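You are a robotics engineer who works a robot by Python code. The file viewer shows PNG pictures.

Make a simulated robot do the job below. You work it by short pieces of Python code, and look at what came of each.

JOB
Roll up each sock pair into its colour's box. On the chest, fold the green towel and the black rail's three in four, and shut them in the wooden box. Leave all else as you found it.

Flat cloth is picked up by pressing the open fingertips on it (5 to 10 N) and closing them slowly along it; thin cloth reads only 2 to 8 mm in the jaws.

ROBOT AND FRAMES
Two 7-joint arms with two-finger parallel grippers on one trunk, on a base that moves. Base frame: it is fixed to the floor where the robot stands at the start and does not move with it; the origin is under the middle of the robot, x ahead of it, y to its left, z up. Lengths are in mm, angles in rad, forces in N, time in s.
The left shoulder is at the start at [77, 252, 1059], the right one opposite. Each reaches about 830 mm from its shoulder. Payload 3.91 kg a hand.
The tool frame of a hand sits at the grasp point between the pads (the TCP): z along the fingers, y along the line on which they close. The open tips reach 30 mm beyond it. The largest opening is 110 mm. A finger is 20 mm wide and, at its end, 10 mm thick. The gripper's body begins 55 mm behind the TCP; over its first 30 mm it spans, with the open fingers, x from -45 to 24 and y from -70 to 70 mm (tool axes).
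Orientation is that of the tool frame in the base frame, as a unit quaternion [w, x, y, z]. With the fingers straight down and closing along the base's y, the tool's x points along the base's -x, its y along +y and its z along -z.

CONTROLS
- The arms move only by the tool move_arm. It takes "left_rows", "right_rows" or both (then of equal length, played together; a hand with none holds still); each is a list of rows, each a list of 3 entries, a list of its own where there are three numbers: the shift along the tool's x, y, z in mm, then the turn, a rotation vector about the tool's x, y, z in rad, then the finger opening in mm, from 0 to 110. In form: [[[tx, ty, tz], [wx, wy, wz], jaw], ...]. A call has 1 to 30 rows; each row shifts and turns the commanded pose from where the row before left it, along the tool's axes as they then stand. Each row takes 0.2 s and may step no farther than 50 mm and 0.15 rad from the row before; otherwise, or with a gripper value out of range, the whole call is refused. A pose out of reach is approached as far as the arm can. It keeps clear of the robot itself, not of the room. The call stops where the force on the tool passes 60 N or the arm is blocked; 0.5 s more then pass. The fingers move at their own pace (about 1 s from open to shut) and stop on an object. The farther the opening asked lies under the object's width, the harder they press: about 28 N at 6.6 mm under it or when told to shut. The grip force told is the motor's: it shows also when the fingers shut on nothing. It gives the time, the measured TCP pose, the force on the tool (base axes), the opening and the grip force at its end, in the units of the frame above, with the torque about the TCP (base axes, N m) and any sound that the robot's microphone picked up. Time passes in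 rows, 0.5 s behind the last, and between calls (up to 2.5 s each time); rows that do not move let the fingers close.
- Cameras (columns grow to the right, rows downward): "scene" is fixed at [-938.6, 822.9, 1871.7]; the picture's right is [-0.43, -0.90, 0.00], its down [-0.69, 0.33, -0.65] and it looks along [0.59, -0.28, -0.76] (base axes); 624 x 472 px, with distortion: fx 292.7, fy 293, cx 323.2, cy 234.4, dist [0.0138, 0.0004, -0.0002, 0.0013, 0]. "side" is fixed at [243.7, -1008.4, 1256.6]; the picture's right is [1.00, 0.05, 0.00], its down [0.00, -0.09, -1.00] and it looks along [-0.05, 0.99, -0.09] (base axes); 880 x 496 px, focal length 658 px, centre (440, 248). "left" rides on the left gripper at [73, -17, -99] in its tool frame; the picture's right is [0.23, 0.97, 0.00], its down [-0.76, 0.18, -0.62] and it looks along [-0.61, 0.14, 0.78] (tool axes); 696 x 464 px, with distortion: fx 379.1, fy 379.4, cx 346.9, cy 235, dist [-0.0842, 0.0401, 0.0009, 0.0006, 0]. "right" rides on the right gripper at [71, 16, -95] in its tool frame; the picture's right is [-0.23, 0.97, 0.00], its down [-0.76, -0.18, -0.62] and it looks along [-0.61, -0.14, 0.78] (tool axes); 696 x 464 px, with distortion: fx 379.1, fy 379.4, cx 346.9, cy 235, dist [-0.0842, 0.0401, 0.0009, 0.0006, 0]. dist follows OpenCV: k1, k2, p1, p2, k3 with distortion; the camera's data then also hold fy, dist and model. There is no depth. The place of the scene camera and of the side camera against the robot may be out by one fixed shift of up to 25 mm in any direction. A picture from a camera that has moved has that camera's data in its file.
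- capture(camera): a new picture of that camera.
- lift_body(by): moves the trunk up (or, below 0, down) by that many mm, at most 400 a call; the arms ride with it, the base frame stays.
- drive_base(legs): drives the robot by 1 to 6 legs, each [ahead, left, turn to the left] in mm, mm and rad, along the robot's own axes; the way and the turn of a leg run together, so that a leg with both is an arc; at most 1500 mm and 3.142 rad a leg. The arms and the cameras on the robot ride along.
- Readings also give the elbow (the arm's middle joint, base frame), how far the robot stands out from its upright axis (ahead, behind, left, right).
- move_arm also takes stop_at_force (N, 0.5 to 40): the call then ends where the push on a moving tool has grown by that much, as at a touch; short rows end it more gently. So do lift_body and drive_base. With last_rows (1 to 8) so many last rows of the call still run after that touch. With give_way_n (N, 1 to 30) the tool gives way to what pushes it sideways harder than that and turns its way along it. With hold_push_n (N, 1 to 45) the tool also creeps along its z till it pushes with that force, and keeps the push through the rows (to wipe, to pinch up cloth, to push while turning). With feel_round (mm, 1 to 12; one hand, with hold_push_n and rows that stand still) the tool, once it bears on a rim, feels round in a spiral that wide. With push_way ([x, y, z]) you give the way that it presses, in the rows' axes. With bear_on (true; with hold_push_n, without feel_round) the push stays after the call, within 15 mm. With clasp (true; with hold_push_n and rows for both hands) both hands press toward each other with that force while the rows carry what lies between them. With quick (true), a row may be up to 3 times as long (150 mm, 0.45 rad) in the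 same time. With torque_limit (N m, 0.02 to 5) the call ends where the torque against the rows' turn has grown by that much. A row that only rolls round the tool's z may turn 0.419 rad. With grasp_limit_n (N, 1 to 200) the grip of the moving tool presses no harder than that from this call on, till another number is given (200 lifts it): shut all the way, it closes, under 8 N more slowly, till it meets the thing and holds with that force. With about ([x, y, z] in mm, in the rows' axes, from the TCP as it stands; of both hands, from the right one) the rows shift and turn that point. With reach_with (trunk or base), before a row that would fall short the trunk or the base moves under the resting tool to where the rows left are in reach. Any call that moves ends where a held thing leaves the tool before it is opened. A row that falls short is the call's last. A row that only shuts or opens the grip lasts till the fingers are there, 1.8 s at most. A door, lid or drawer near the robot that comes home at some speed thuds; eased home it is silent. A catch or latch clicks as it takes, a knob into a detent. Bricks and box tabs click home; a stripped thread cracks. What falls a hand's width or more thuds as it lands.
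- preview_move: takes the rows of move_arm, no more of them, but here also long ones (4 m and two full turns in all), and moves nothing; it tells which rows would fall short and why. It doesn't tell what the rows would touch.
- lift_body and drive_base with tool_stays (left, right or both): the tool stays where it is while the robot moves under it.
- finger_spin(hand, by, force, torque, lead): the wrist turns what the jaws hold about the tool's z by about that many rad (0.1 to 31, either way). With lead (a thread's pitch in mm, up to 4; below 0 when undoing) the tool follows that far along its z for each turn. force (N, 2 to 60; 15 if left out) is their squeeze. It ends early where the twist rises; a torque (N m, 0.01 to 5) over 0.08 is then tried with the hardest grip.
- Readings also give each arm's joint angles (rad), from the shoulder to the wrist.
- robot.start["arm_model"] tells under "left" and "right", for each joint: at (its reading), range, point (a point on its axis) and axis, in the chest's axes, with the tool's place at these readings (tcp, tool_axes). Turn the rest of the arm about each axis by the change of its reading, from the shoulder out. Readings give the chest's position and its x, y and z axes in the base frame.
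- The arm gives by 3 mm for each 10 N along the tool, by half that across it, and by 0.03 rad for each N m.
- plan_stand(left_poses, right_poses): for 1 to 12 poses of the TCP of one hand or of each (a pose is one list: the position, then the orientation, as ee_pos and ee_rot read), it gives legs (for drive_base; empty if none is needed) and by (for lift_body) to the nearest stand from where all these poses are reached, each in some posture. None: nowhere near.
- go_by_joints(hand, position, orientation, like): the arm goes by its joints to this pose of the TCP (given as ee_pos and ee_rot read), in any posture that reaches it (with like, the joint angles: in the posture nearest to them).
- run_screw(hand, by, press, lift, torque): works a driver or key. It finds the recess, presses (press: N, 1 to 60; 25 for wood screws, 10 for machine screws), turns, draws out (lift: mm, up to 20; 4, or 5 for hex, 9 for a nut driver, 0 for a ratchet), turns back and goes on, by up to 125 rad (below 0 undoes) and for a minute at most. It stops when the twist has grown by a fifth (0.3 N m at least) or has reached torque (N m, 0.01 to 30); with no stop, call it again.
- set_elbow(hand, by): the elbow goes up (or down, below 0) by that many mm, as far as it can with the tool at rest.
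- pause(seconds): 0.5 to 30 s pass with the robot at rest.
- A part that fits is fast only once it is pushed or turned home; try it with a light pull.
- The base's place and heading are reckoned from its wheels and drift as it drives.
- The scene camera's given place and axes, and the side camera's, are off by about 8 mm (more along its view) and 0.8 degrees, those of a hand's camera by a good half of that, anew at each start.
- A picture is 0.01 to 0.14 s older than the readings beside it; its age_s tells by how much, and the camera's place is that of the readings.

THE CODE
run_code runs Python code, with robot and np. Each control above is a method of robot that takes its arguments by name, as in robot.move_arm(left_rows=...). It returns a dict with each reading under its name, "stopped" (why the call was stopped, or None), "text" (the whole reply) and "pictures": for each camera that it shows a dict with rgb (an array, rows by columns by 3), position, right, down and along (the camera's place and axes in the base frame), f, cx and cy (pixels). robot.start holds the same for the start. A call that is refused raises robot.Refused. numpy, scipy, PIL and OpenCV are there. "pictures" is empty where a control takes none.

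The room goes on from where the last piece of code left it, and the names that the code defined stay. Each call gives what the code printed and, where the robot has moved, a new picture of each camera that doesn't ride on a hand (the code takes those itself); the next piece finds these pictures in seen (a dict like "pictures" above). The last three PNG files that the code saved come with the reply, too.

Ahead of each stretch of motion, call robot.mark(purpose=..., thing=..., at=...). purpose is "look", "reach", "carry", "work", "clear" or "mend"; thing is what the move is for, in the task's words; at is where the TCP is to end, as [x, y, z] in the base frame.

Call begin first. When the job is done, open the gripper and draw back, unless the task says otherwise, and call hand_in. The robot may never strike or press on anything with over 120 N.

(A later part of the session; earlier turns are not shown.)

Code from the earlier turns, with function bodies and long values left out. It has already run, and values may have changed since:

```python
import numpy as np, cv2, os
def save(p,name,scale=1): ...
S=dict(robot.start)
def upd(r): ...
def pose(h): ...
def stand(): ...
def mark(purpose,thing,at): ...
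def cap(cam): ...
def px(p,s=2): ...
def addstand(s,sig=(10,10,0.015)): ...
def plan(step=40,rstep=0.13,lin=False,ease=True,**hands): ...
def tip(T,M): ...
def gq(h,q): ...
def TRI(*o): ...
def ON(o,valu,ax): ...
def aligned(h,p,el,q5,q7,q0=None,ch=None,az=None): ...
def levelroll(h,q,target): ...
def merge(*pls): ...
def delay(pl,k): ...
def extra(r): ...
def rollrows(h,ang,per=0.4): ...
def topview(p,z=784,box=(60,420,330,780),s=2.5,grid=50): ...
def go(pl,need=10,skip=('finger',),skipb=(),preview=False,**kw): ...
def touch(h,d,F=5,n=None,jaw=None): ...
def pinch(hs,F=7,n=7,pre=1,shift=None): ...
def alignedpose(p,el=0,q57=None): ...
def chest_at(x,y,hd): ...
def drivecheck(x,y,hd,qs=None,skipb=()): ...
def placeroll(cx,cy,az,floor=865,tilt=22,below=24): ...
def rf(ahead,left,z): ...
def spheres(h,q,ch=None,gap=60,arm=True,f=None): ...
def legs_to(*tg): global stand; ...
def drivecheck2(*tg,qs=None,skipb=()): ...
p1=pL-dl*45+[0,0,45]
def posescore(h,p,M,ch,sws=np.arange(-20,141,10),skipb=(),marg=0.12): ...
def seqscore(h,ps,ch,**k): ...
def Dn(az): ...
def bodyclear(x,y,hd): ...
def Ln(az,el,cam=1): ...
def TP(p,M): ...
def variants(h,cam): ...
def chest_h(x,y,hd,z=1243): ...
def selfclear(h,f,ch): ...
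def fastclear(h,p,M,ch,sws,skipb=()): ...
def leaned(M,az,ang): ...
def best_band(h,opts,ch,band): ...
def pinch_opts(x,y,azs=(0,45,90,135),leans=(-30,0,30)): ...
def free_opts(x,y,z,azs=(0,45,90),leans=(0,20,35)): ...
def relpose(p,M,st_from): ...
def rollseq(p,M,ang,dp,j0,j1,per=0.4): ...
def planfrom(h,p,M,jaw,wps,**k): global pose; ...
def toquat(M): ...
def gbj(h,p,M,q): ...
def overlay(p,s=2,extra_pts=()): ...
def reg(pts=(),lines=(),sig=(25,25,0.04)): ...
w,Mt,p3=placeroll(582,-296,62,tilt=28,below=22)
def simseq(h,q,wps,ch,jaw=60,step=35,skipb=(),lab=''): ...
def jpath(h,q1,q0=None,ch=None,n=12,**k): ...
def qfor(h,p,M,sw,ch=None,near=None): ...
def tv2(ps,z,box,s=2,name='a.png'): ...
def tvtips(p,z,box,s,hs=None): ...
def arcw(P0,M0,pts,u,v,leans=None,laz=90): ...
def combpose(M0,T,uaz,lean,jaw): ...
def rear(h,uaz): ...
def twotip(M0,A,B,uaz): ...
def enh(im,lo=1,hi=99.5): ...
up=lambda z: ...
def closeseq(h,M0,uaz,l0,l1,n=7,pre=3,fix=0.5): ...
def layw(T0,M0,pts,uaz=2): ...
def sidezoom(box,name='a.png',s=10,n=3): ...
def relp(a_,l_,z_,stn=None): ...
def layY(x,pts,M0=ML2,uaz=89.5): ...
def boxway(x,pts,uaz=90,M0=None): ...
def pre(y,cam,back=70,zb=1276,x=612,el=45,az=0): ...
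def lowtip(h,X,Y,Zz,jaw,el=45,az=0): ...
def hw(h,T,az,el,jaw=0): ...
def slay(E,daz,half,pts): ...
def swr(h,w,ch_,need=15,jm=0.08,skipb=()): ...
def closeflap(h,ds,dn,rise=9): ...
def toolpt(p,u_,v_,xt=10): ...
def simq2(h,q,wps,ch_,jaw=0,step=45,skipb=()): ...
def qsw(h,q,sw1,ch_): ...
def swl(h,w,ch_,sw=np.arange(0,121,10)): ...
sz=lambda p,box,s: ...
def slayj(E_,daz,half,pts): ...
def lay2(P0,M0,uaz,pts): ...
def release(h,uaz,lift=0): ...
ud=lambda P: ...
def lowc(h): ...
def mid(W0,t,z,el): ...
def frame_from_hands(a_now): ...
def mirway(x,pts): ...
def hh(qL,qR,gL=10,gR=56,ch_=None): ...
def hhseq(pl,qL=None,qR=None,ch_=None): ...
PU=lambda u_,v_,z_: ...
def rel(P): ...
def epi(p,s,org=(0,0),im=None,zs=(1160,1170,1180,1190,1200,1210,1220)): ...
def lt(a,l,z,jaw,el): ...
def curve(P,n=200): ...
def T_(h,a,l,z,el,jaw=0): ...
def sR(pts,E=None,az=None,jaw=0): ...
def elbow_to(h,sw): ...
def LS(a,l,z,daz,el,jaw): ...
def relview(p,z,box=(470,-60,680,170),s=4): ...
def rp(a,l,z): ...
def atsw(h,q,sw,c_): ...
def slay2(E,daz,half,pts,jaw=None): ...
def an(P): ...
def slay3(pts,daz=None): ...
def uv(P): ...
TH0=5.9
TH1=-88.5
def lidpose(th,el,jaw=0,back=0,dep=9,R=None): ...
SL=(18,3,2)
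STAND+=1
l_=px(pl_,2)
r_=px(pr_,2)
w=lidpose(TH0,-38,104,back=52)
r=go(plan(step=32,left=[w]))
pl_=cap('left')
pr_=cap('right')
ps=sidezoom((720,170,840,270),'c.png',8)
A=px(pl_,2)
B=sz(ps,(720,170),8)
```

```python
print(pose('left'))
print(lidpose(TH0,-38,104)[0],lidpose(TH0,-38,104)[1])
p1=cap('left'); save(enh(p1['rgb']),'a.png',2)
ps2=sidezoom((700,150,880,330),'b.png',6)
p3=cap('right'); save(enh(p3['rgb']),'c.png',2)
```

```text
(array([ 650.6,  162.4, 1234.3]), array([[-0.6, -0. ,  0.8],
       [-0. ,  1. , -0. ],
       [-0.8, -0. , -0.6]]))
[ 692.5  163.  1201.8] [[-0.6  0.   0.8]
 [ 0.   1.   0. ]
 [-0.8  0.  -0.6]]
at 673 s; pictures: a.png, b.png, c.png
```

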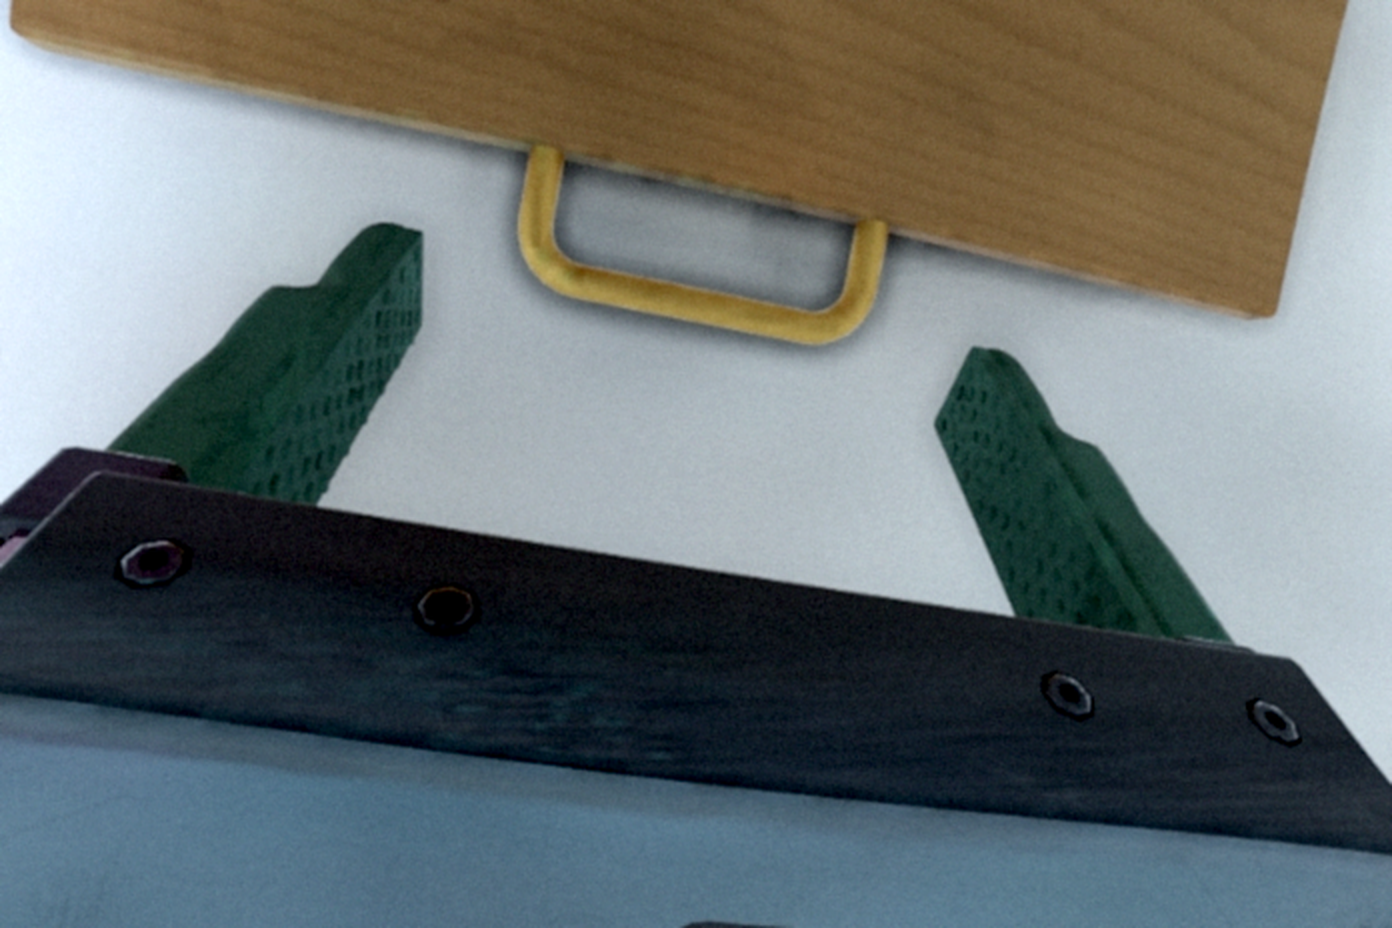

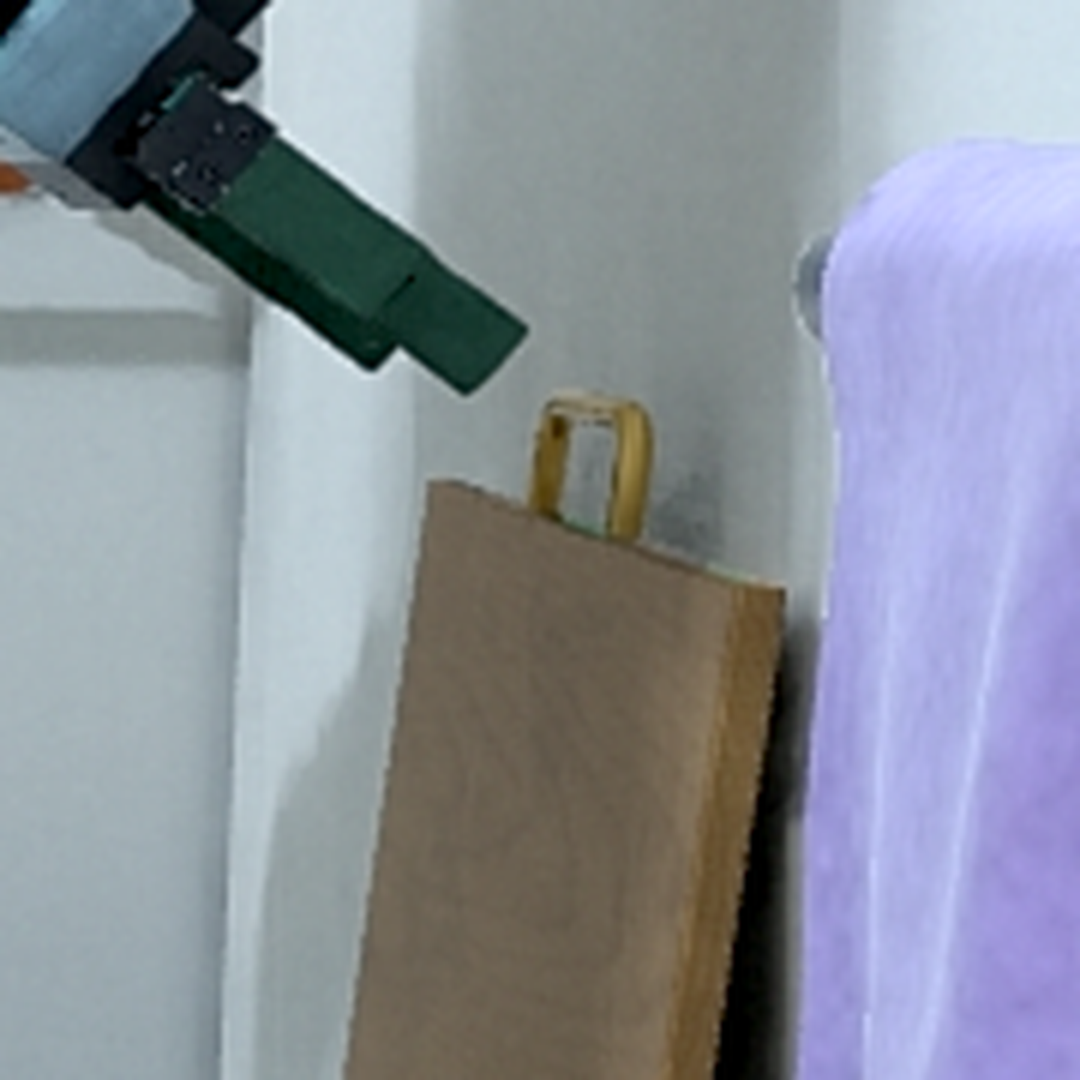

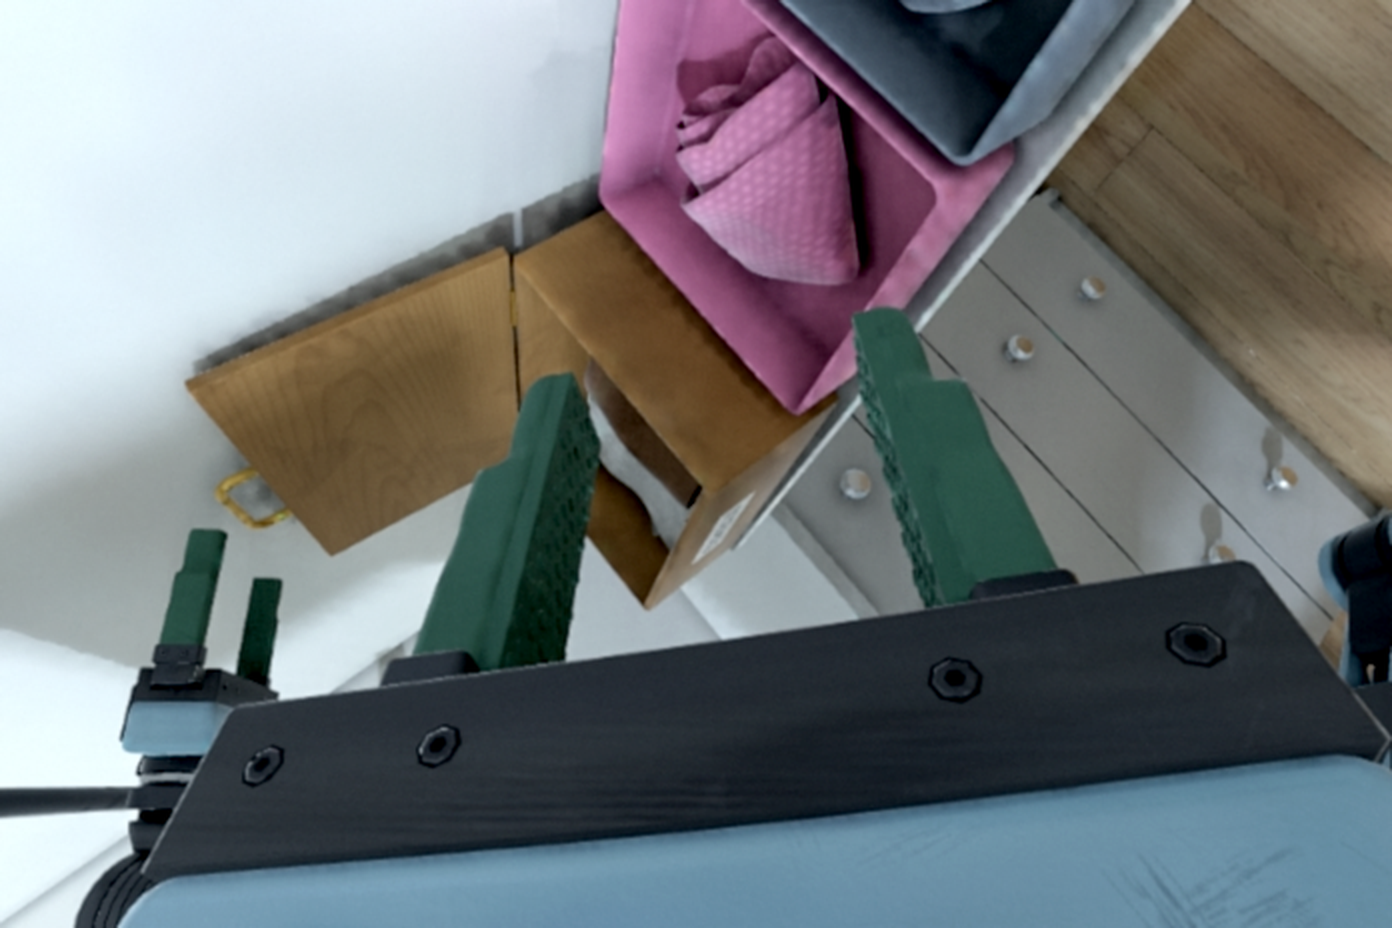

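```python
B=sz(ps2,(700,150),6)
p,M=pose('left')
for sx in (-10,10):
    print('model',p+30*M[:,2]+sx*M[:,0]-np.array([0,60,0]))
for a in ((528,328),(467,393)): print('seen tip',ON(B(*a),102,1))
for a,y in (((625,540),123),((634,440),123),((620,408),130),((545,516),203),((552,430),203),((740,588),8),((785,590),8),((430,483),318)): print(a,ON(B(*a),y,1))
print(S['left_wrist_force'],S['left_finger_gap'])
```

```text
model [ 680.4  102.4 1223.7]
model [ 668.1  102.4 1208. ]
seen tip [ 684.2  102.  1219.5]
seen tip [ 671.9  102.  1204.2]
(625, 540) [ 711.5  123.  1168.7]
(634, 440) [ 712.3  123.  1192.5]
(620, 408) [ 710.5  130.  1199.7]
(545, 516) [ 710.9  203.  1168.3]
(552, 430) [ 711.5  203.  1190.4]
(740, 588) [ 707.5    8.  1168.1]
(785, 590) [ 715.9    8.  1167.9]
(430, 483) [ 705.   318.  1168.8]
[0.0, 0.3, -0.3] 104.1
at 673 s; pictures: none, as the robot has not moved
```

```python
HG=np.array([686.5,163.5,971.])
w=lidpose(TH0,-38,110,dep=8.5,R=220)
mark('reach',"the wooden box's lid (its brass bow)",w[0])
pl=plan(step=20,left=[lidpose(TH0,-38,110,back=25,dep=8.5,R=220),w])
r=go(pl,need=3,skipb=('lid',))
print(pose('left')[0],S['left_wrist_force'],S['left_finger_gap'])
p1=cap('left'); save(enh(p1['rgb']),'a.png',2)
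ps2=sidezoom((740,170,860,290),'b.png',8)
```

```text
left 4 rows, clear ((48, 'wrist', 'brail'), 3) short [] sw 78
   >> ["left joints allow a turn about the tool's z of: [4.363, -2.967]", 'stops so far: 2']
[ 692.1  164.1 1202.3] [-0.1, 0.1, 0.1] 110.0
at 674 s; pictures: scene, side, a.png, b.png
```

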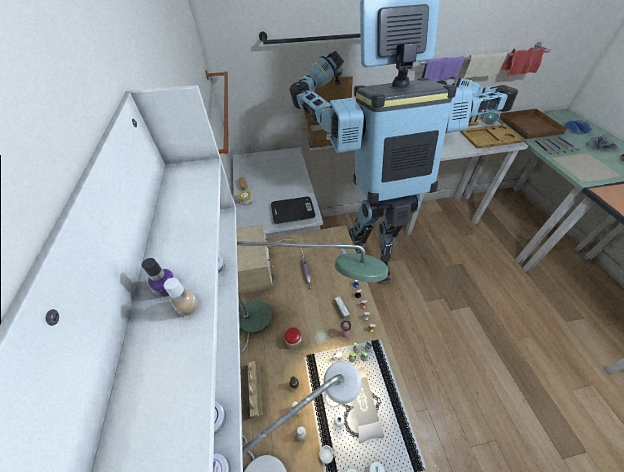

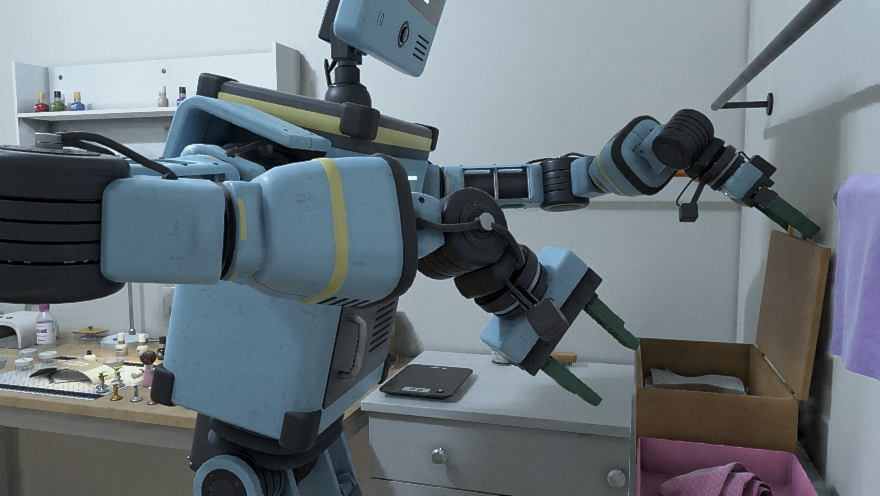

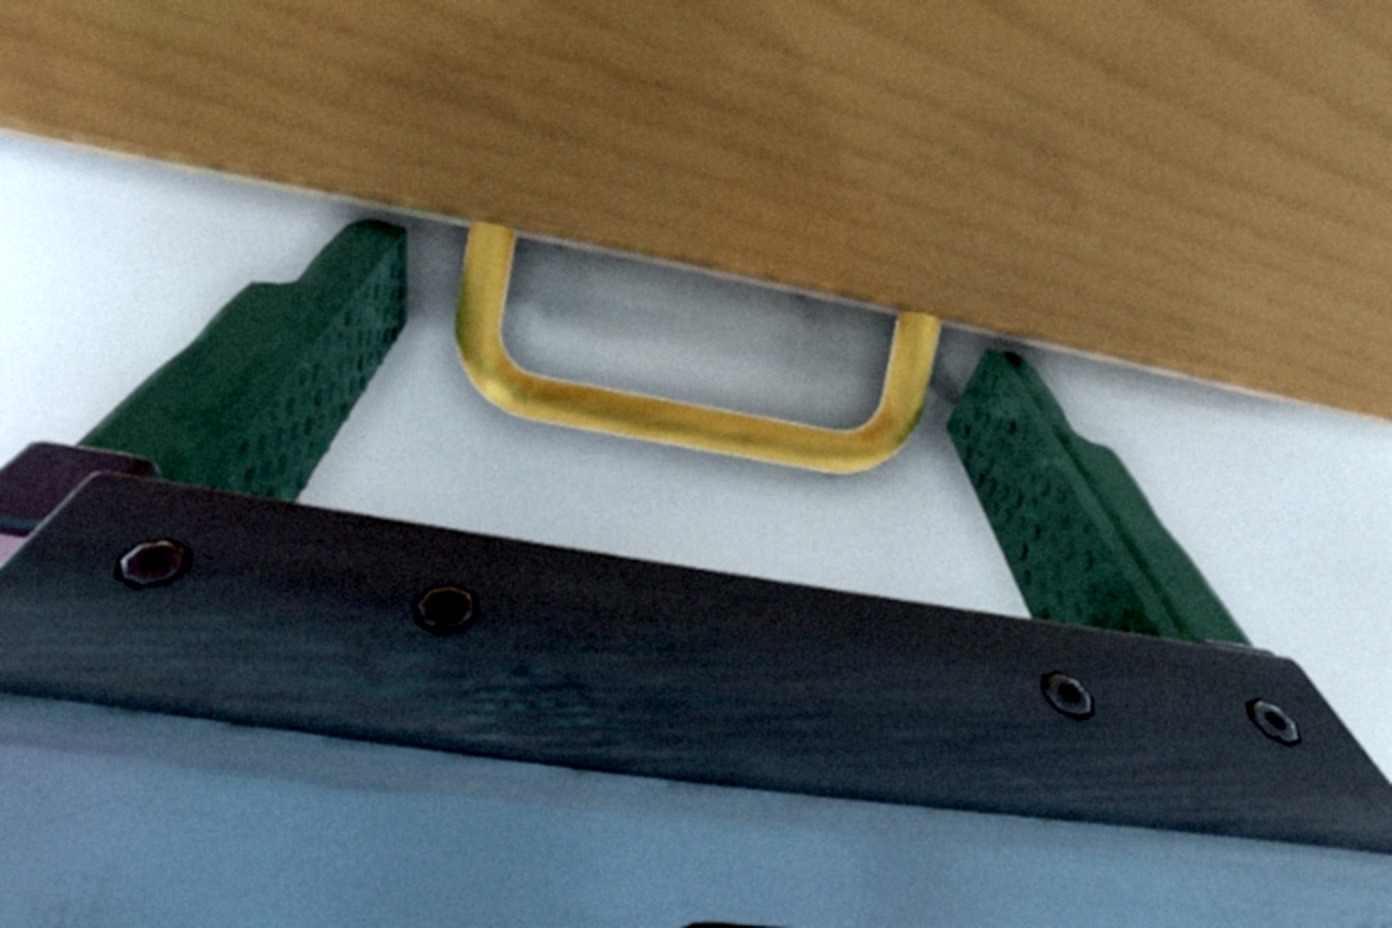

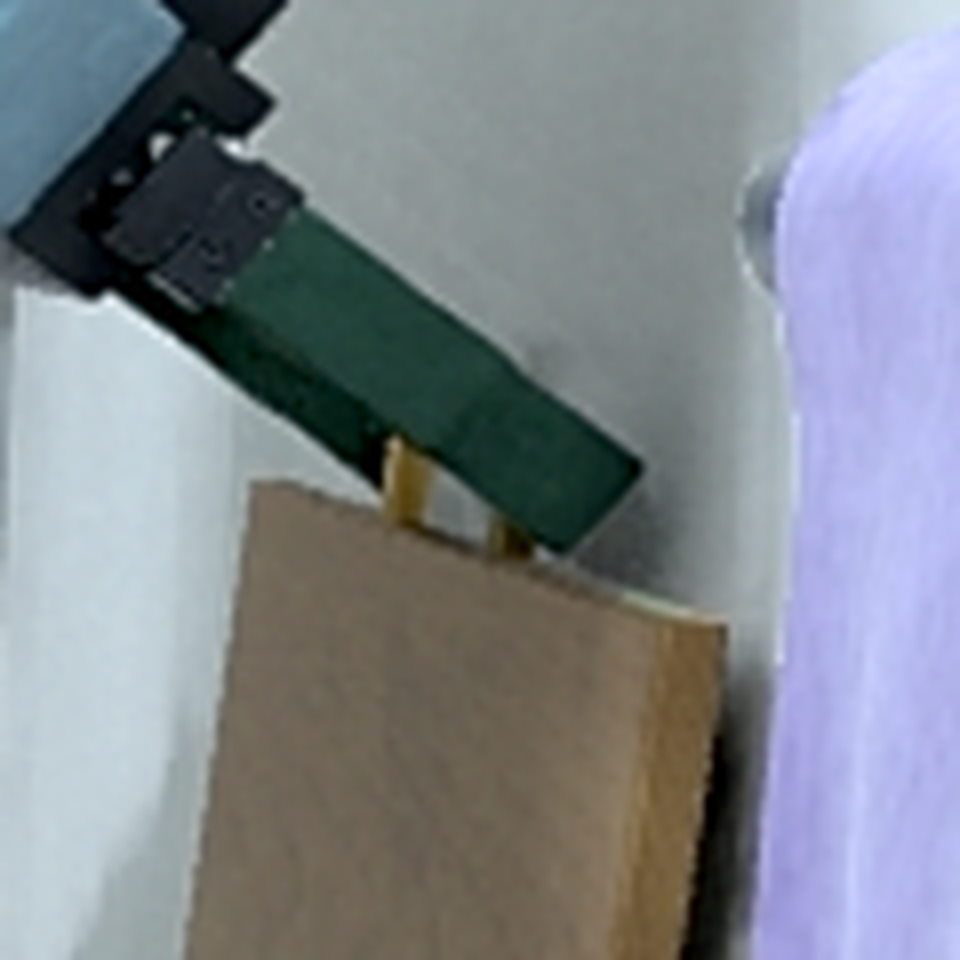

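```python
w=lidpose(TH0,-38,70,dep=8.5,R=220)
pl={'left':[(w[0],w[1],92),(w[0],w[1],70),(w[0],w[1],70)]}
r=go(pl,need=3,skipb=('lid',),grasp_limit_n=18)
print(pose('left')[0],S['left_wrist_force'],S['left_finger_gap'],{k:v for k,v in S.items() if 'left' in k and ('grip' in k or 'torque' in k)})
p1=cap('left'); save(enh(p1['rgb']),'a.png',2)
```

```text
left 3 rows, clear ((48, 'wrist', 'brail'), 0) short [] sw 79
   >> ["left joints allow a turn about the tool's z of: [4.363, -2.967]", 'stops so far: 2']
[ 692.   163.5 1203.8] [0.1, 0.2, -0.2] 87.0 {'left_ft_torque': [0.01, -0.01, -0.02], 'left_grip_force': 16.3}
at 676 s; pictures: scene, side, a.png
```

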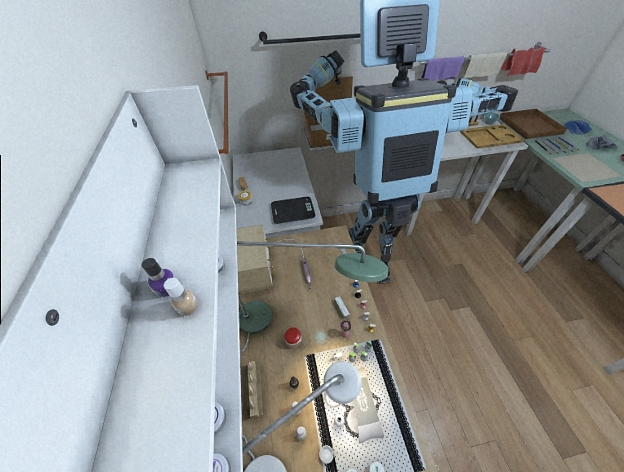

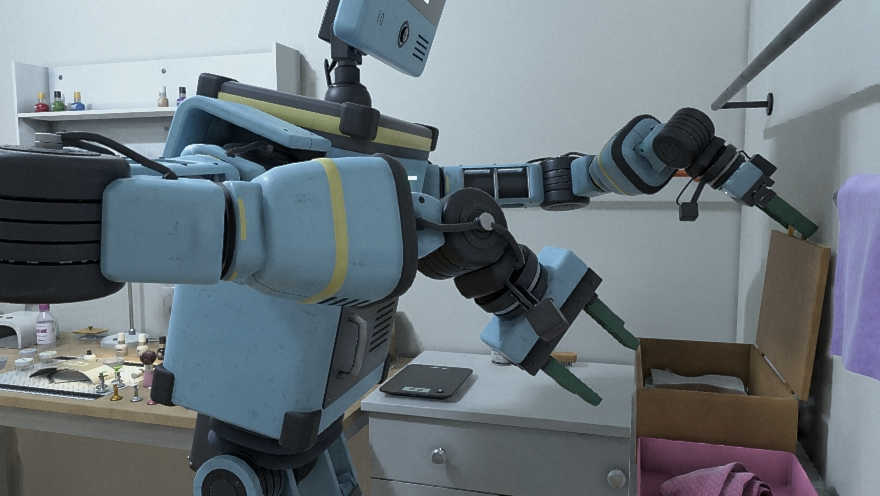

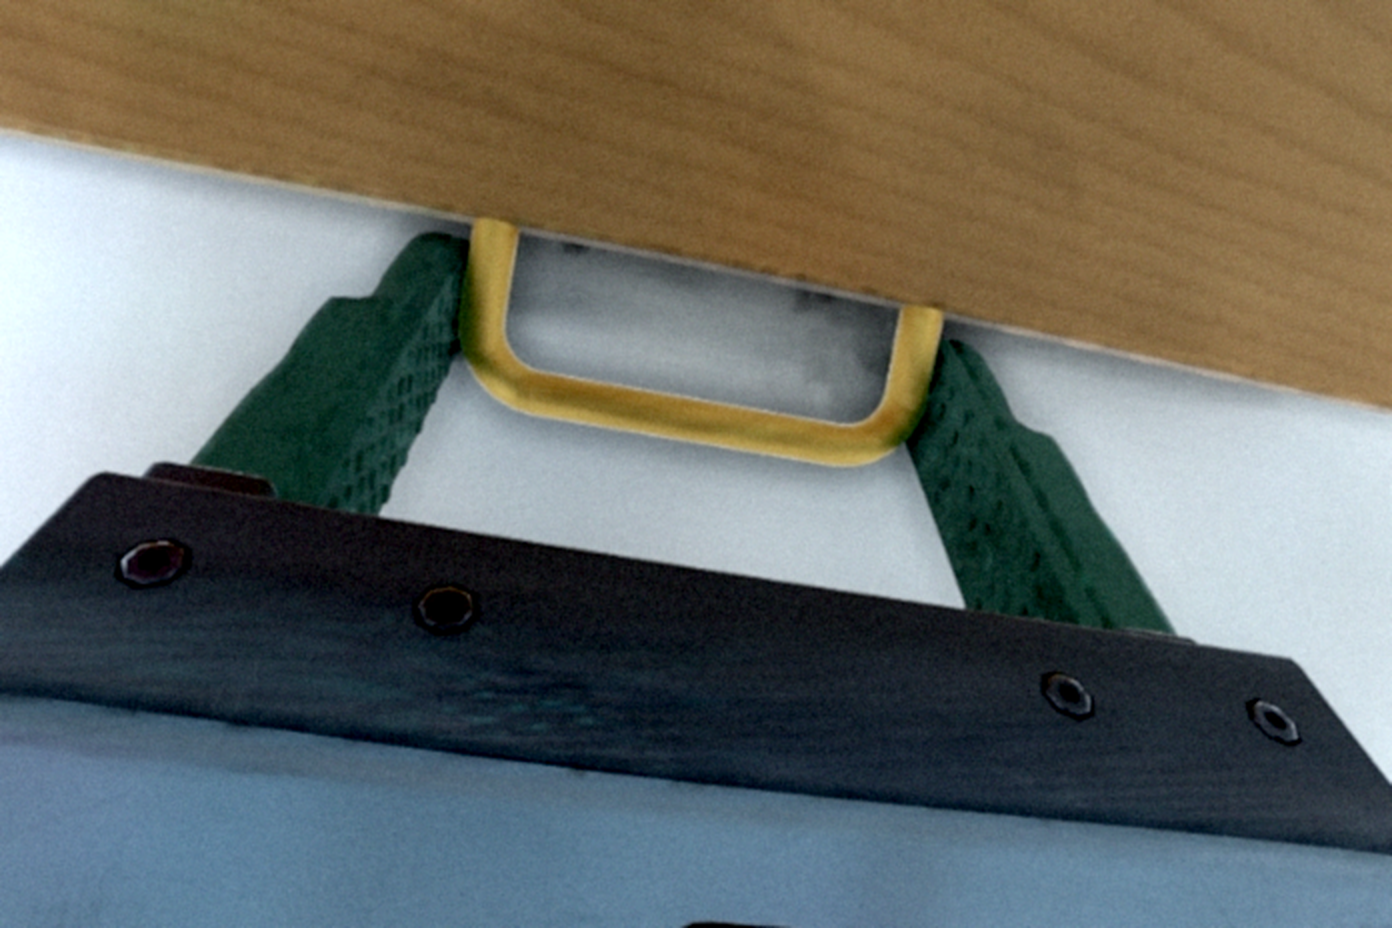

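```python
def elof(th): return -38+13*(TH0-th)/(TH0-TH1)
def arc(ths,R=220,jaw=70): return {'left':[lidpose(t,elof(t),jaw,dep=8.5,R=R) for t in ths]}
mark('work',"shut the wooden box's lid",lidpose(TH1,-25,70,dep=8.5,R=220)[0])
r=go(arc([4.5,2,-1.5,-5.5,-10,-14.5,-19,-23,-26.5,-29]),need=3,skipb=('lid',))
def rep(th):
    F=np.array(S['left_wrist_force']); u=np.array([np.sin(np.radians(th)),0,np.cos(np.radians(th))]); t=np.array([-u[2],0,u[0]])
    print(r['stopped'],pose('left')[0],lidpose(th,elof(th),70,dep=8.5,R=220)[0],'F',F,'radial',F@u,'tang',F@t,'T',S['left_ft_torque'],'gap',S['left_finger_gap'],S['left_grip_force'])
rep(-29)
p1=cap('left'); save(enh(p1['rgb']),'a.png',2)
ps2=sidezoom((600,170,860,460),'b.png',4)
```

```text
left 10 rows, clear ((53, 'wrist', 'brail'), 0) short [] sw 82
   >> ["left joints allow a turn about the tool's z of: [5.061, -2.967]", 'stops so far: 2']
None [ 562.1  163.3 1174.3] [ 561.9  163.5 1175.2] F [ 0.2 -1.9 -0.2] radial -0.27188586547714655 tang -0.07796201737861173 T [0.08, -0.04, 0.17] gap 87.0 16.1
at 678 s; pictures: scene, side, a.png, b.png
```

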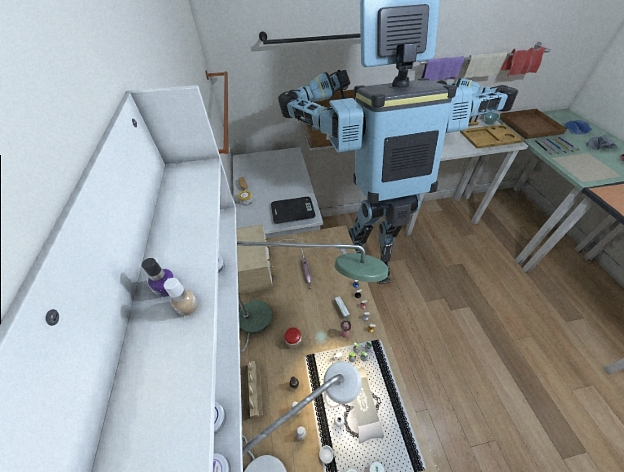

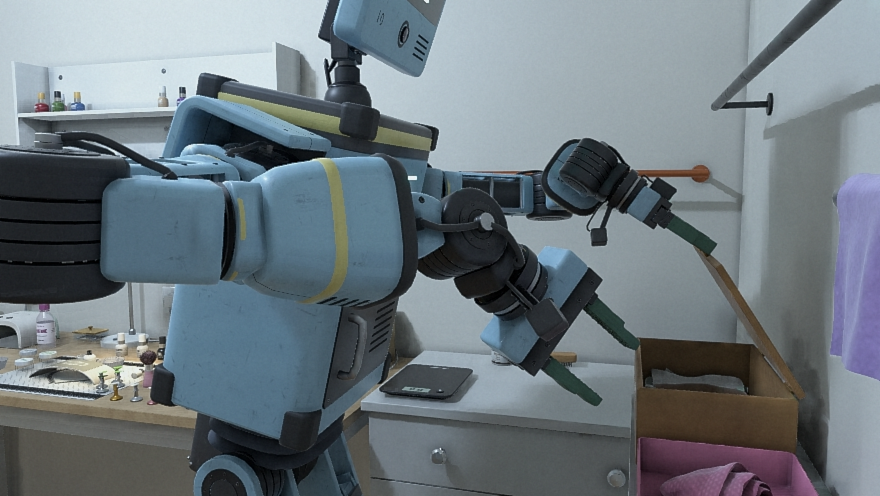

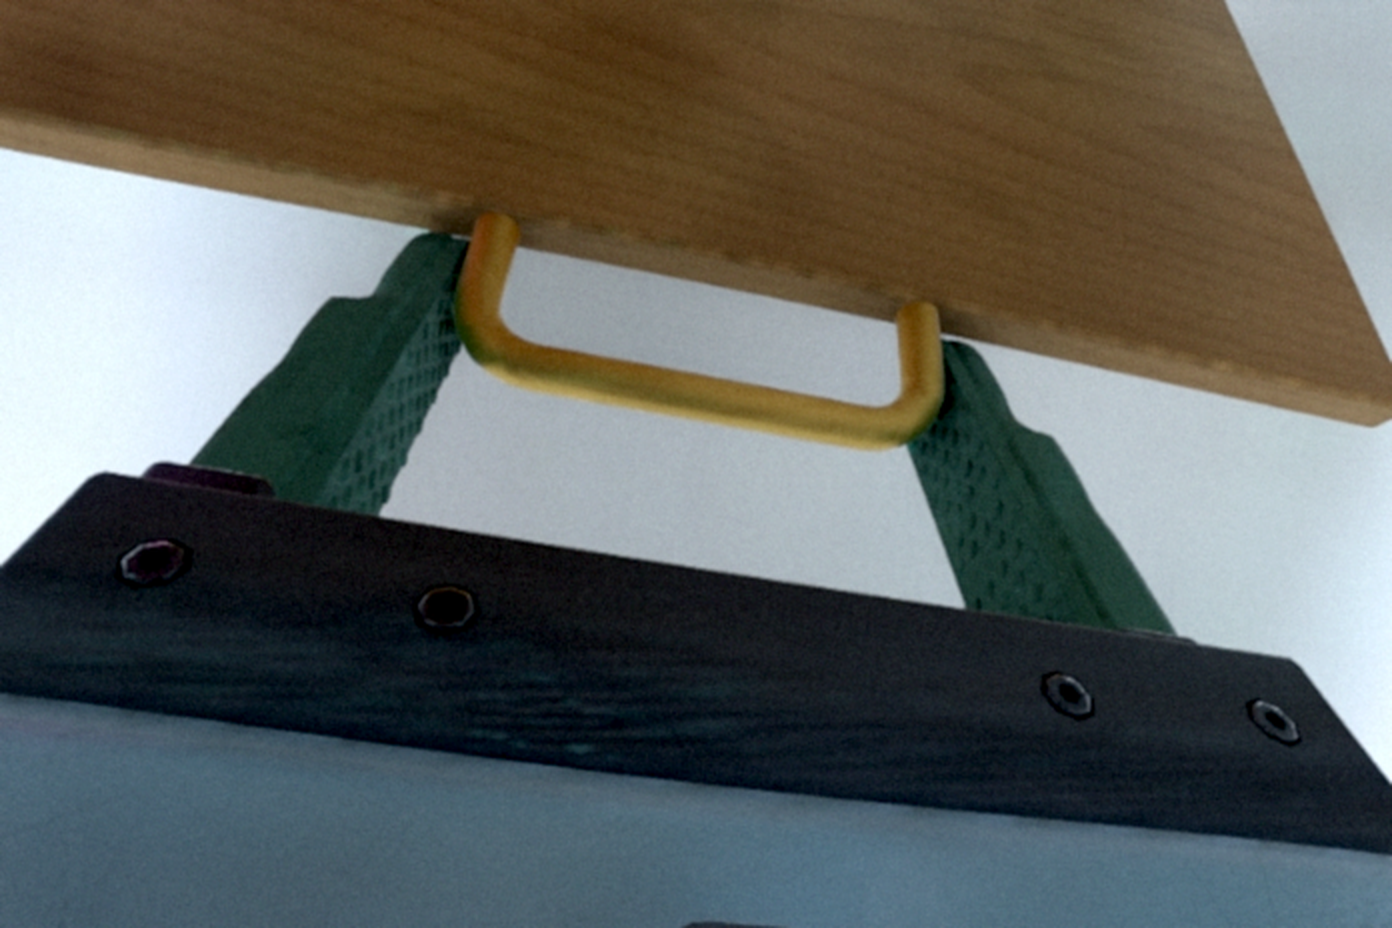

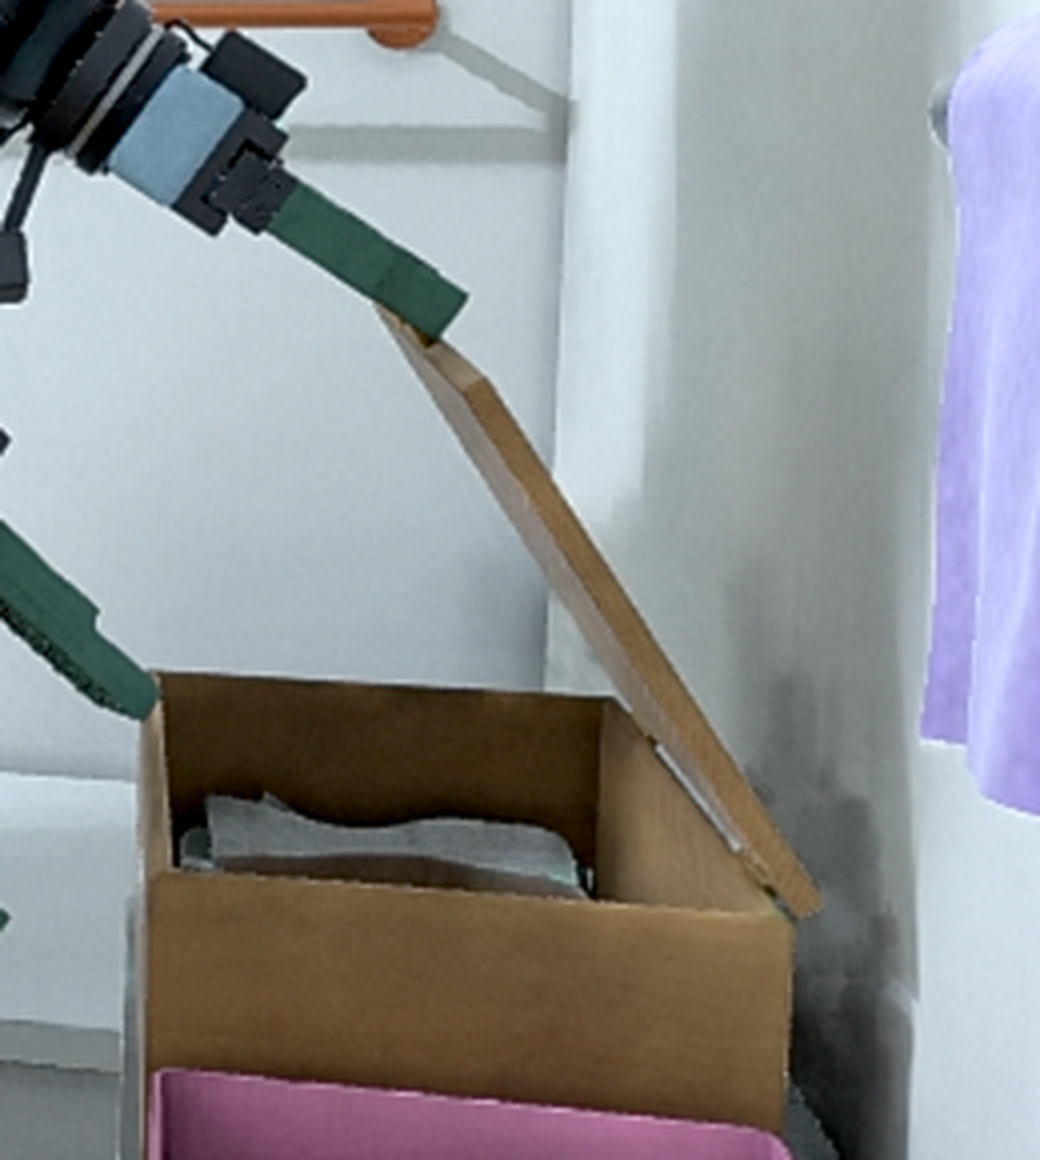

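```python
r=go(arc([-31.5,-35,-39.5,-44,-48.5,-53,-57.5,-62,-66.5,-70.5,-74,-77,-79]),need=3,skipb=('lid',))
rep(-79)
p1=cap('left'); save(enh(p1['rgb']),'a.png',2)
ps2=sidezoom((580,270,840,460),'b.png',5)
p3=cap('right'); save(enh(p3['rgb']),'c.png',2)
```

```text
left 13 rows, clear ((110, 'body', 'wbF'), 12) short [] sw 83
   >> ["left joints allow a turn about the tool's z of: [5.411, -2.793]", 'heard: thud', 'stops so far: 2', 'stopped in row 7 (left hand): the held thing left the tool; the commanded pose is now the measured one']
   off left [33.6  0.2 83. ] 0.052
stopped in row 7 (left hand): the held thing left the tool; the commanded pose is now the measured one [ 484.9  163.7 1105.5] [ 451.3  163.5 1022.5] F [ 0.  -0.1 -0.1] radial -0.019080899537654492 tang 0.0981627183447664 T [0.02, -0.01, -0.01] gap 70.2 0.0
at 680 s; pictures: scene, side, a.png, b.png, c.png
```

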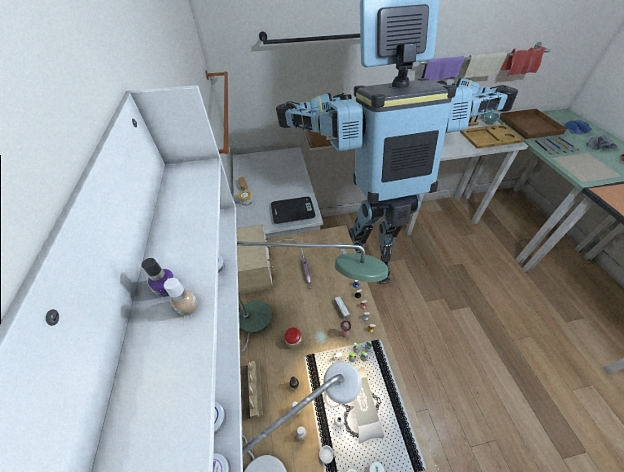

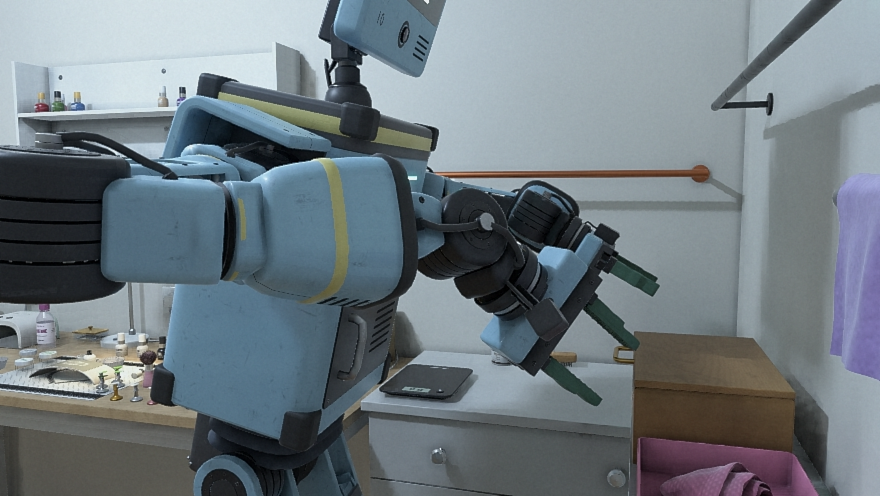

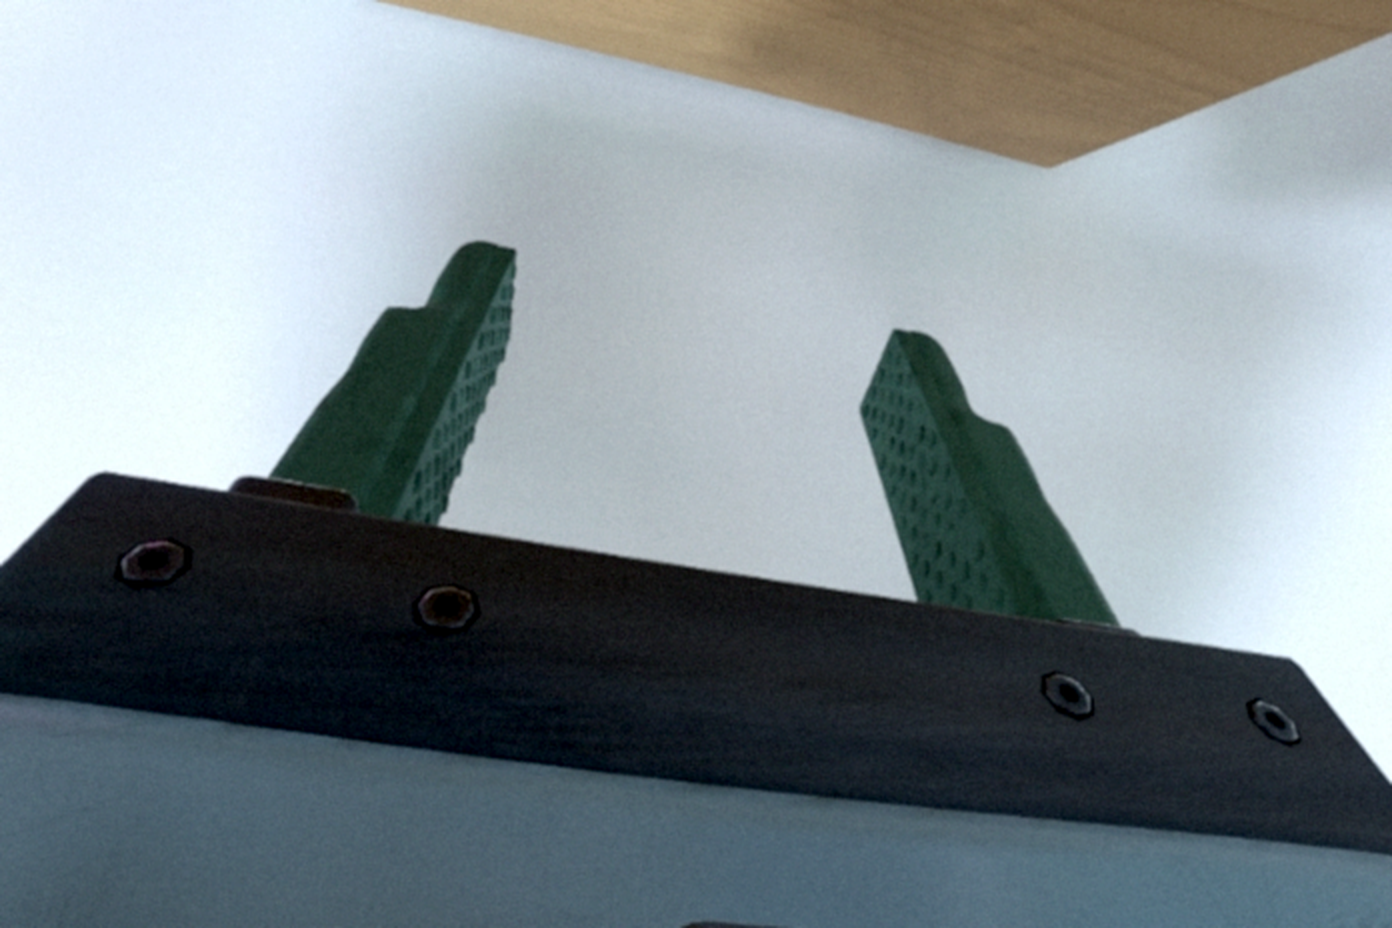

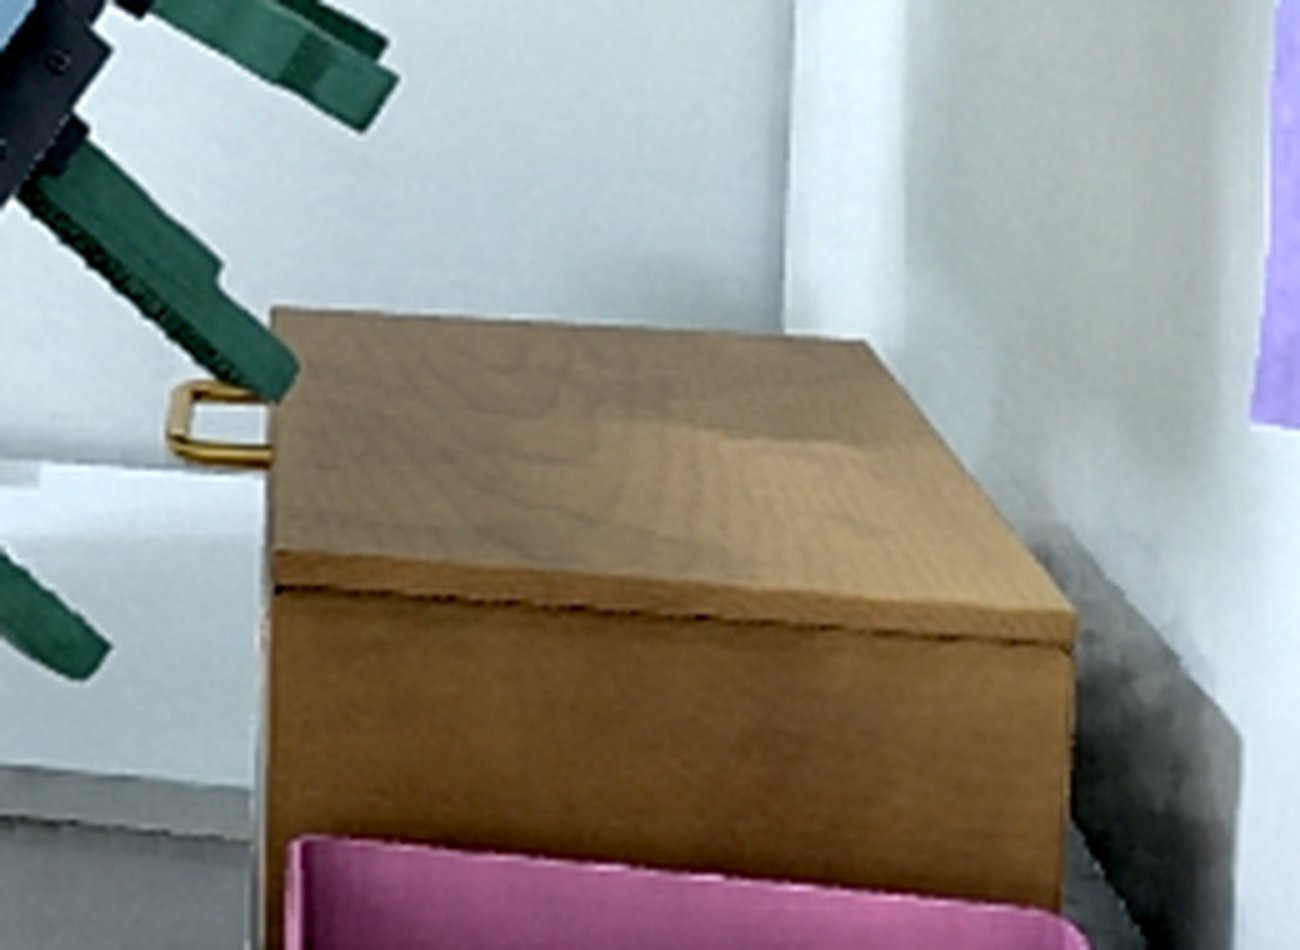

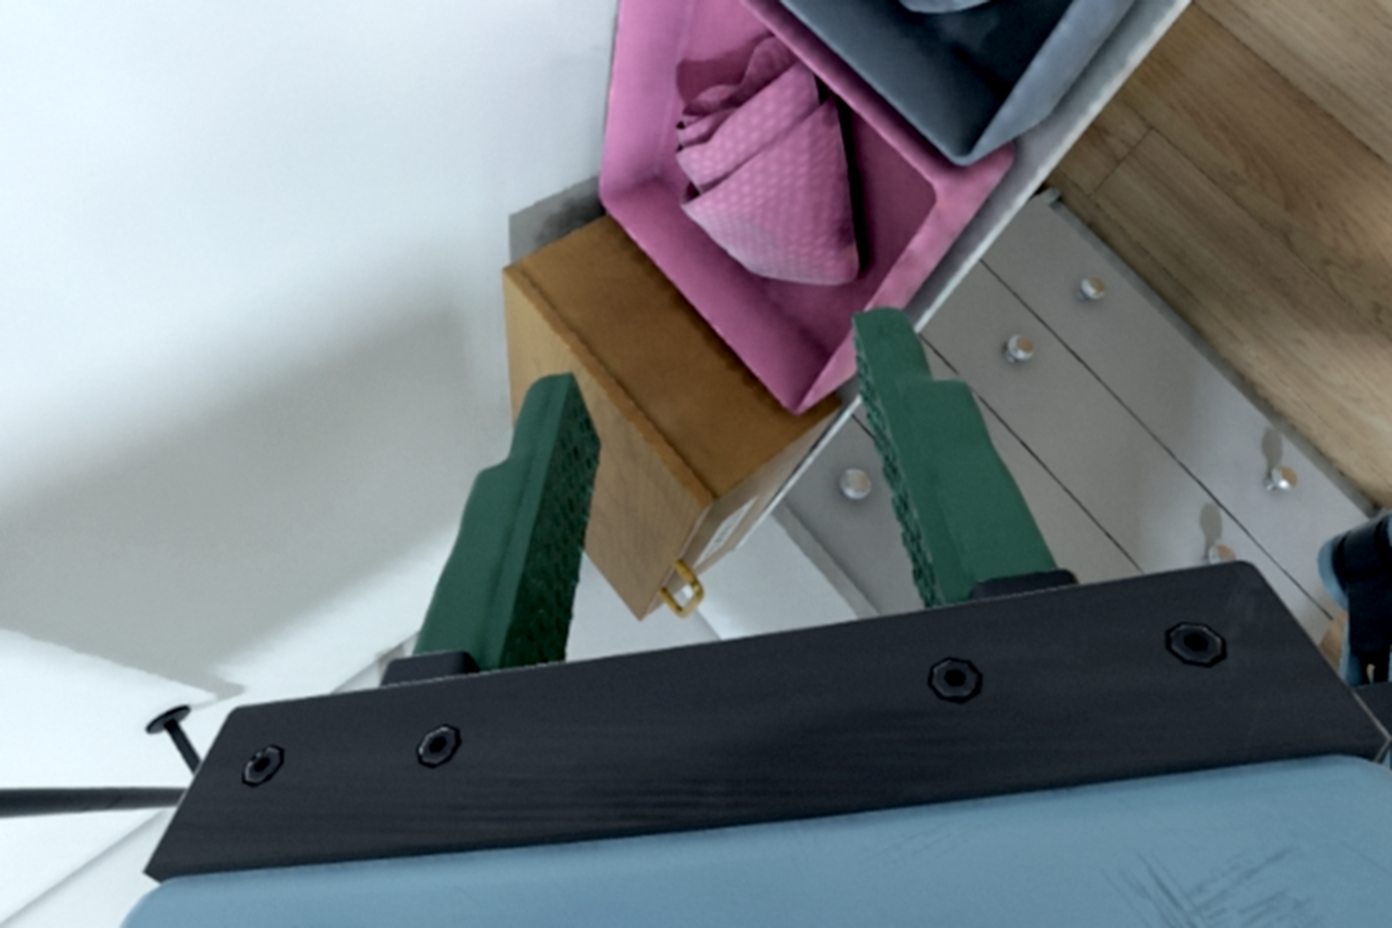

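```python
p,M=pose('left')
tgt=p+np.array([-25,45,75.])
mark('clear',"the wooden box's lid",tgt)
pl=plan(step=30,left=[(tgt,M,100)])
r=go(pl,need=10)
print(pose('left')[0],pose('right')[0],S['left_finger_gap'],S['right_finger_gap'],S['left_wrist_force'],S['right_wrist_force'])
ps2=sidezoom((580,290,880,496),'a.png',4)
pc=cap('scene'); save(enh(pc['rgb'][20:240,200:560]),'b.png',4)
p3=cap('right'); save(enh(p3['rgb'][0:330,220:600]),'c.png',3)
B=sz(ps2,(580,290),4)
```

```text
left 4 rows, clear ((150, 'upper', 'orail'), 3) short [] sw 83
   >> ["left joints allow a turn about the tool's z of: [5.236, -2.967]", 'stops so far: 2']
[ 459.6  208.8 1179.7] [ 437.8 -261.2 1084.6] 100.2 56.2 [0.0, 0.1, -0.3] [-0.2, -0.4, 0.3]
at 681 s; pictures: scene, side, a.png, b.png, c.png
```

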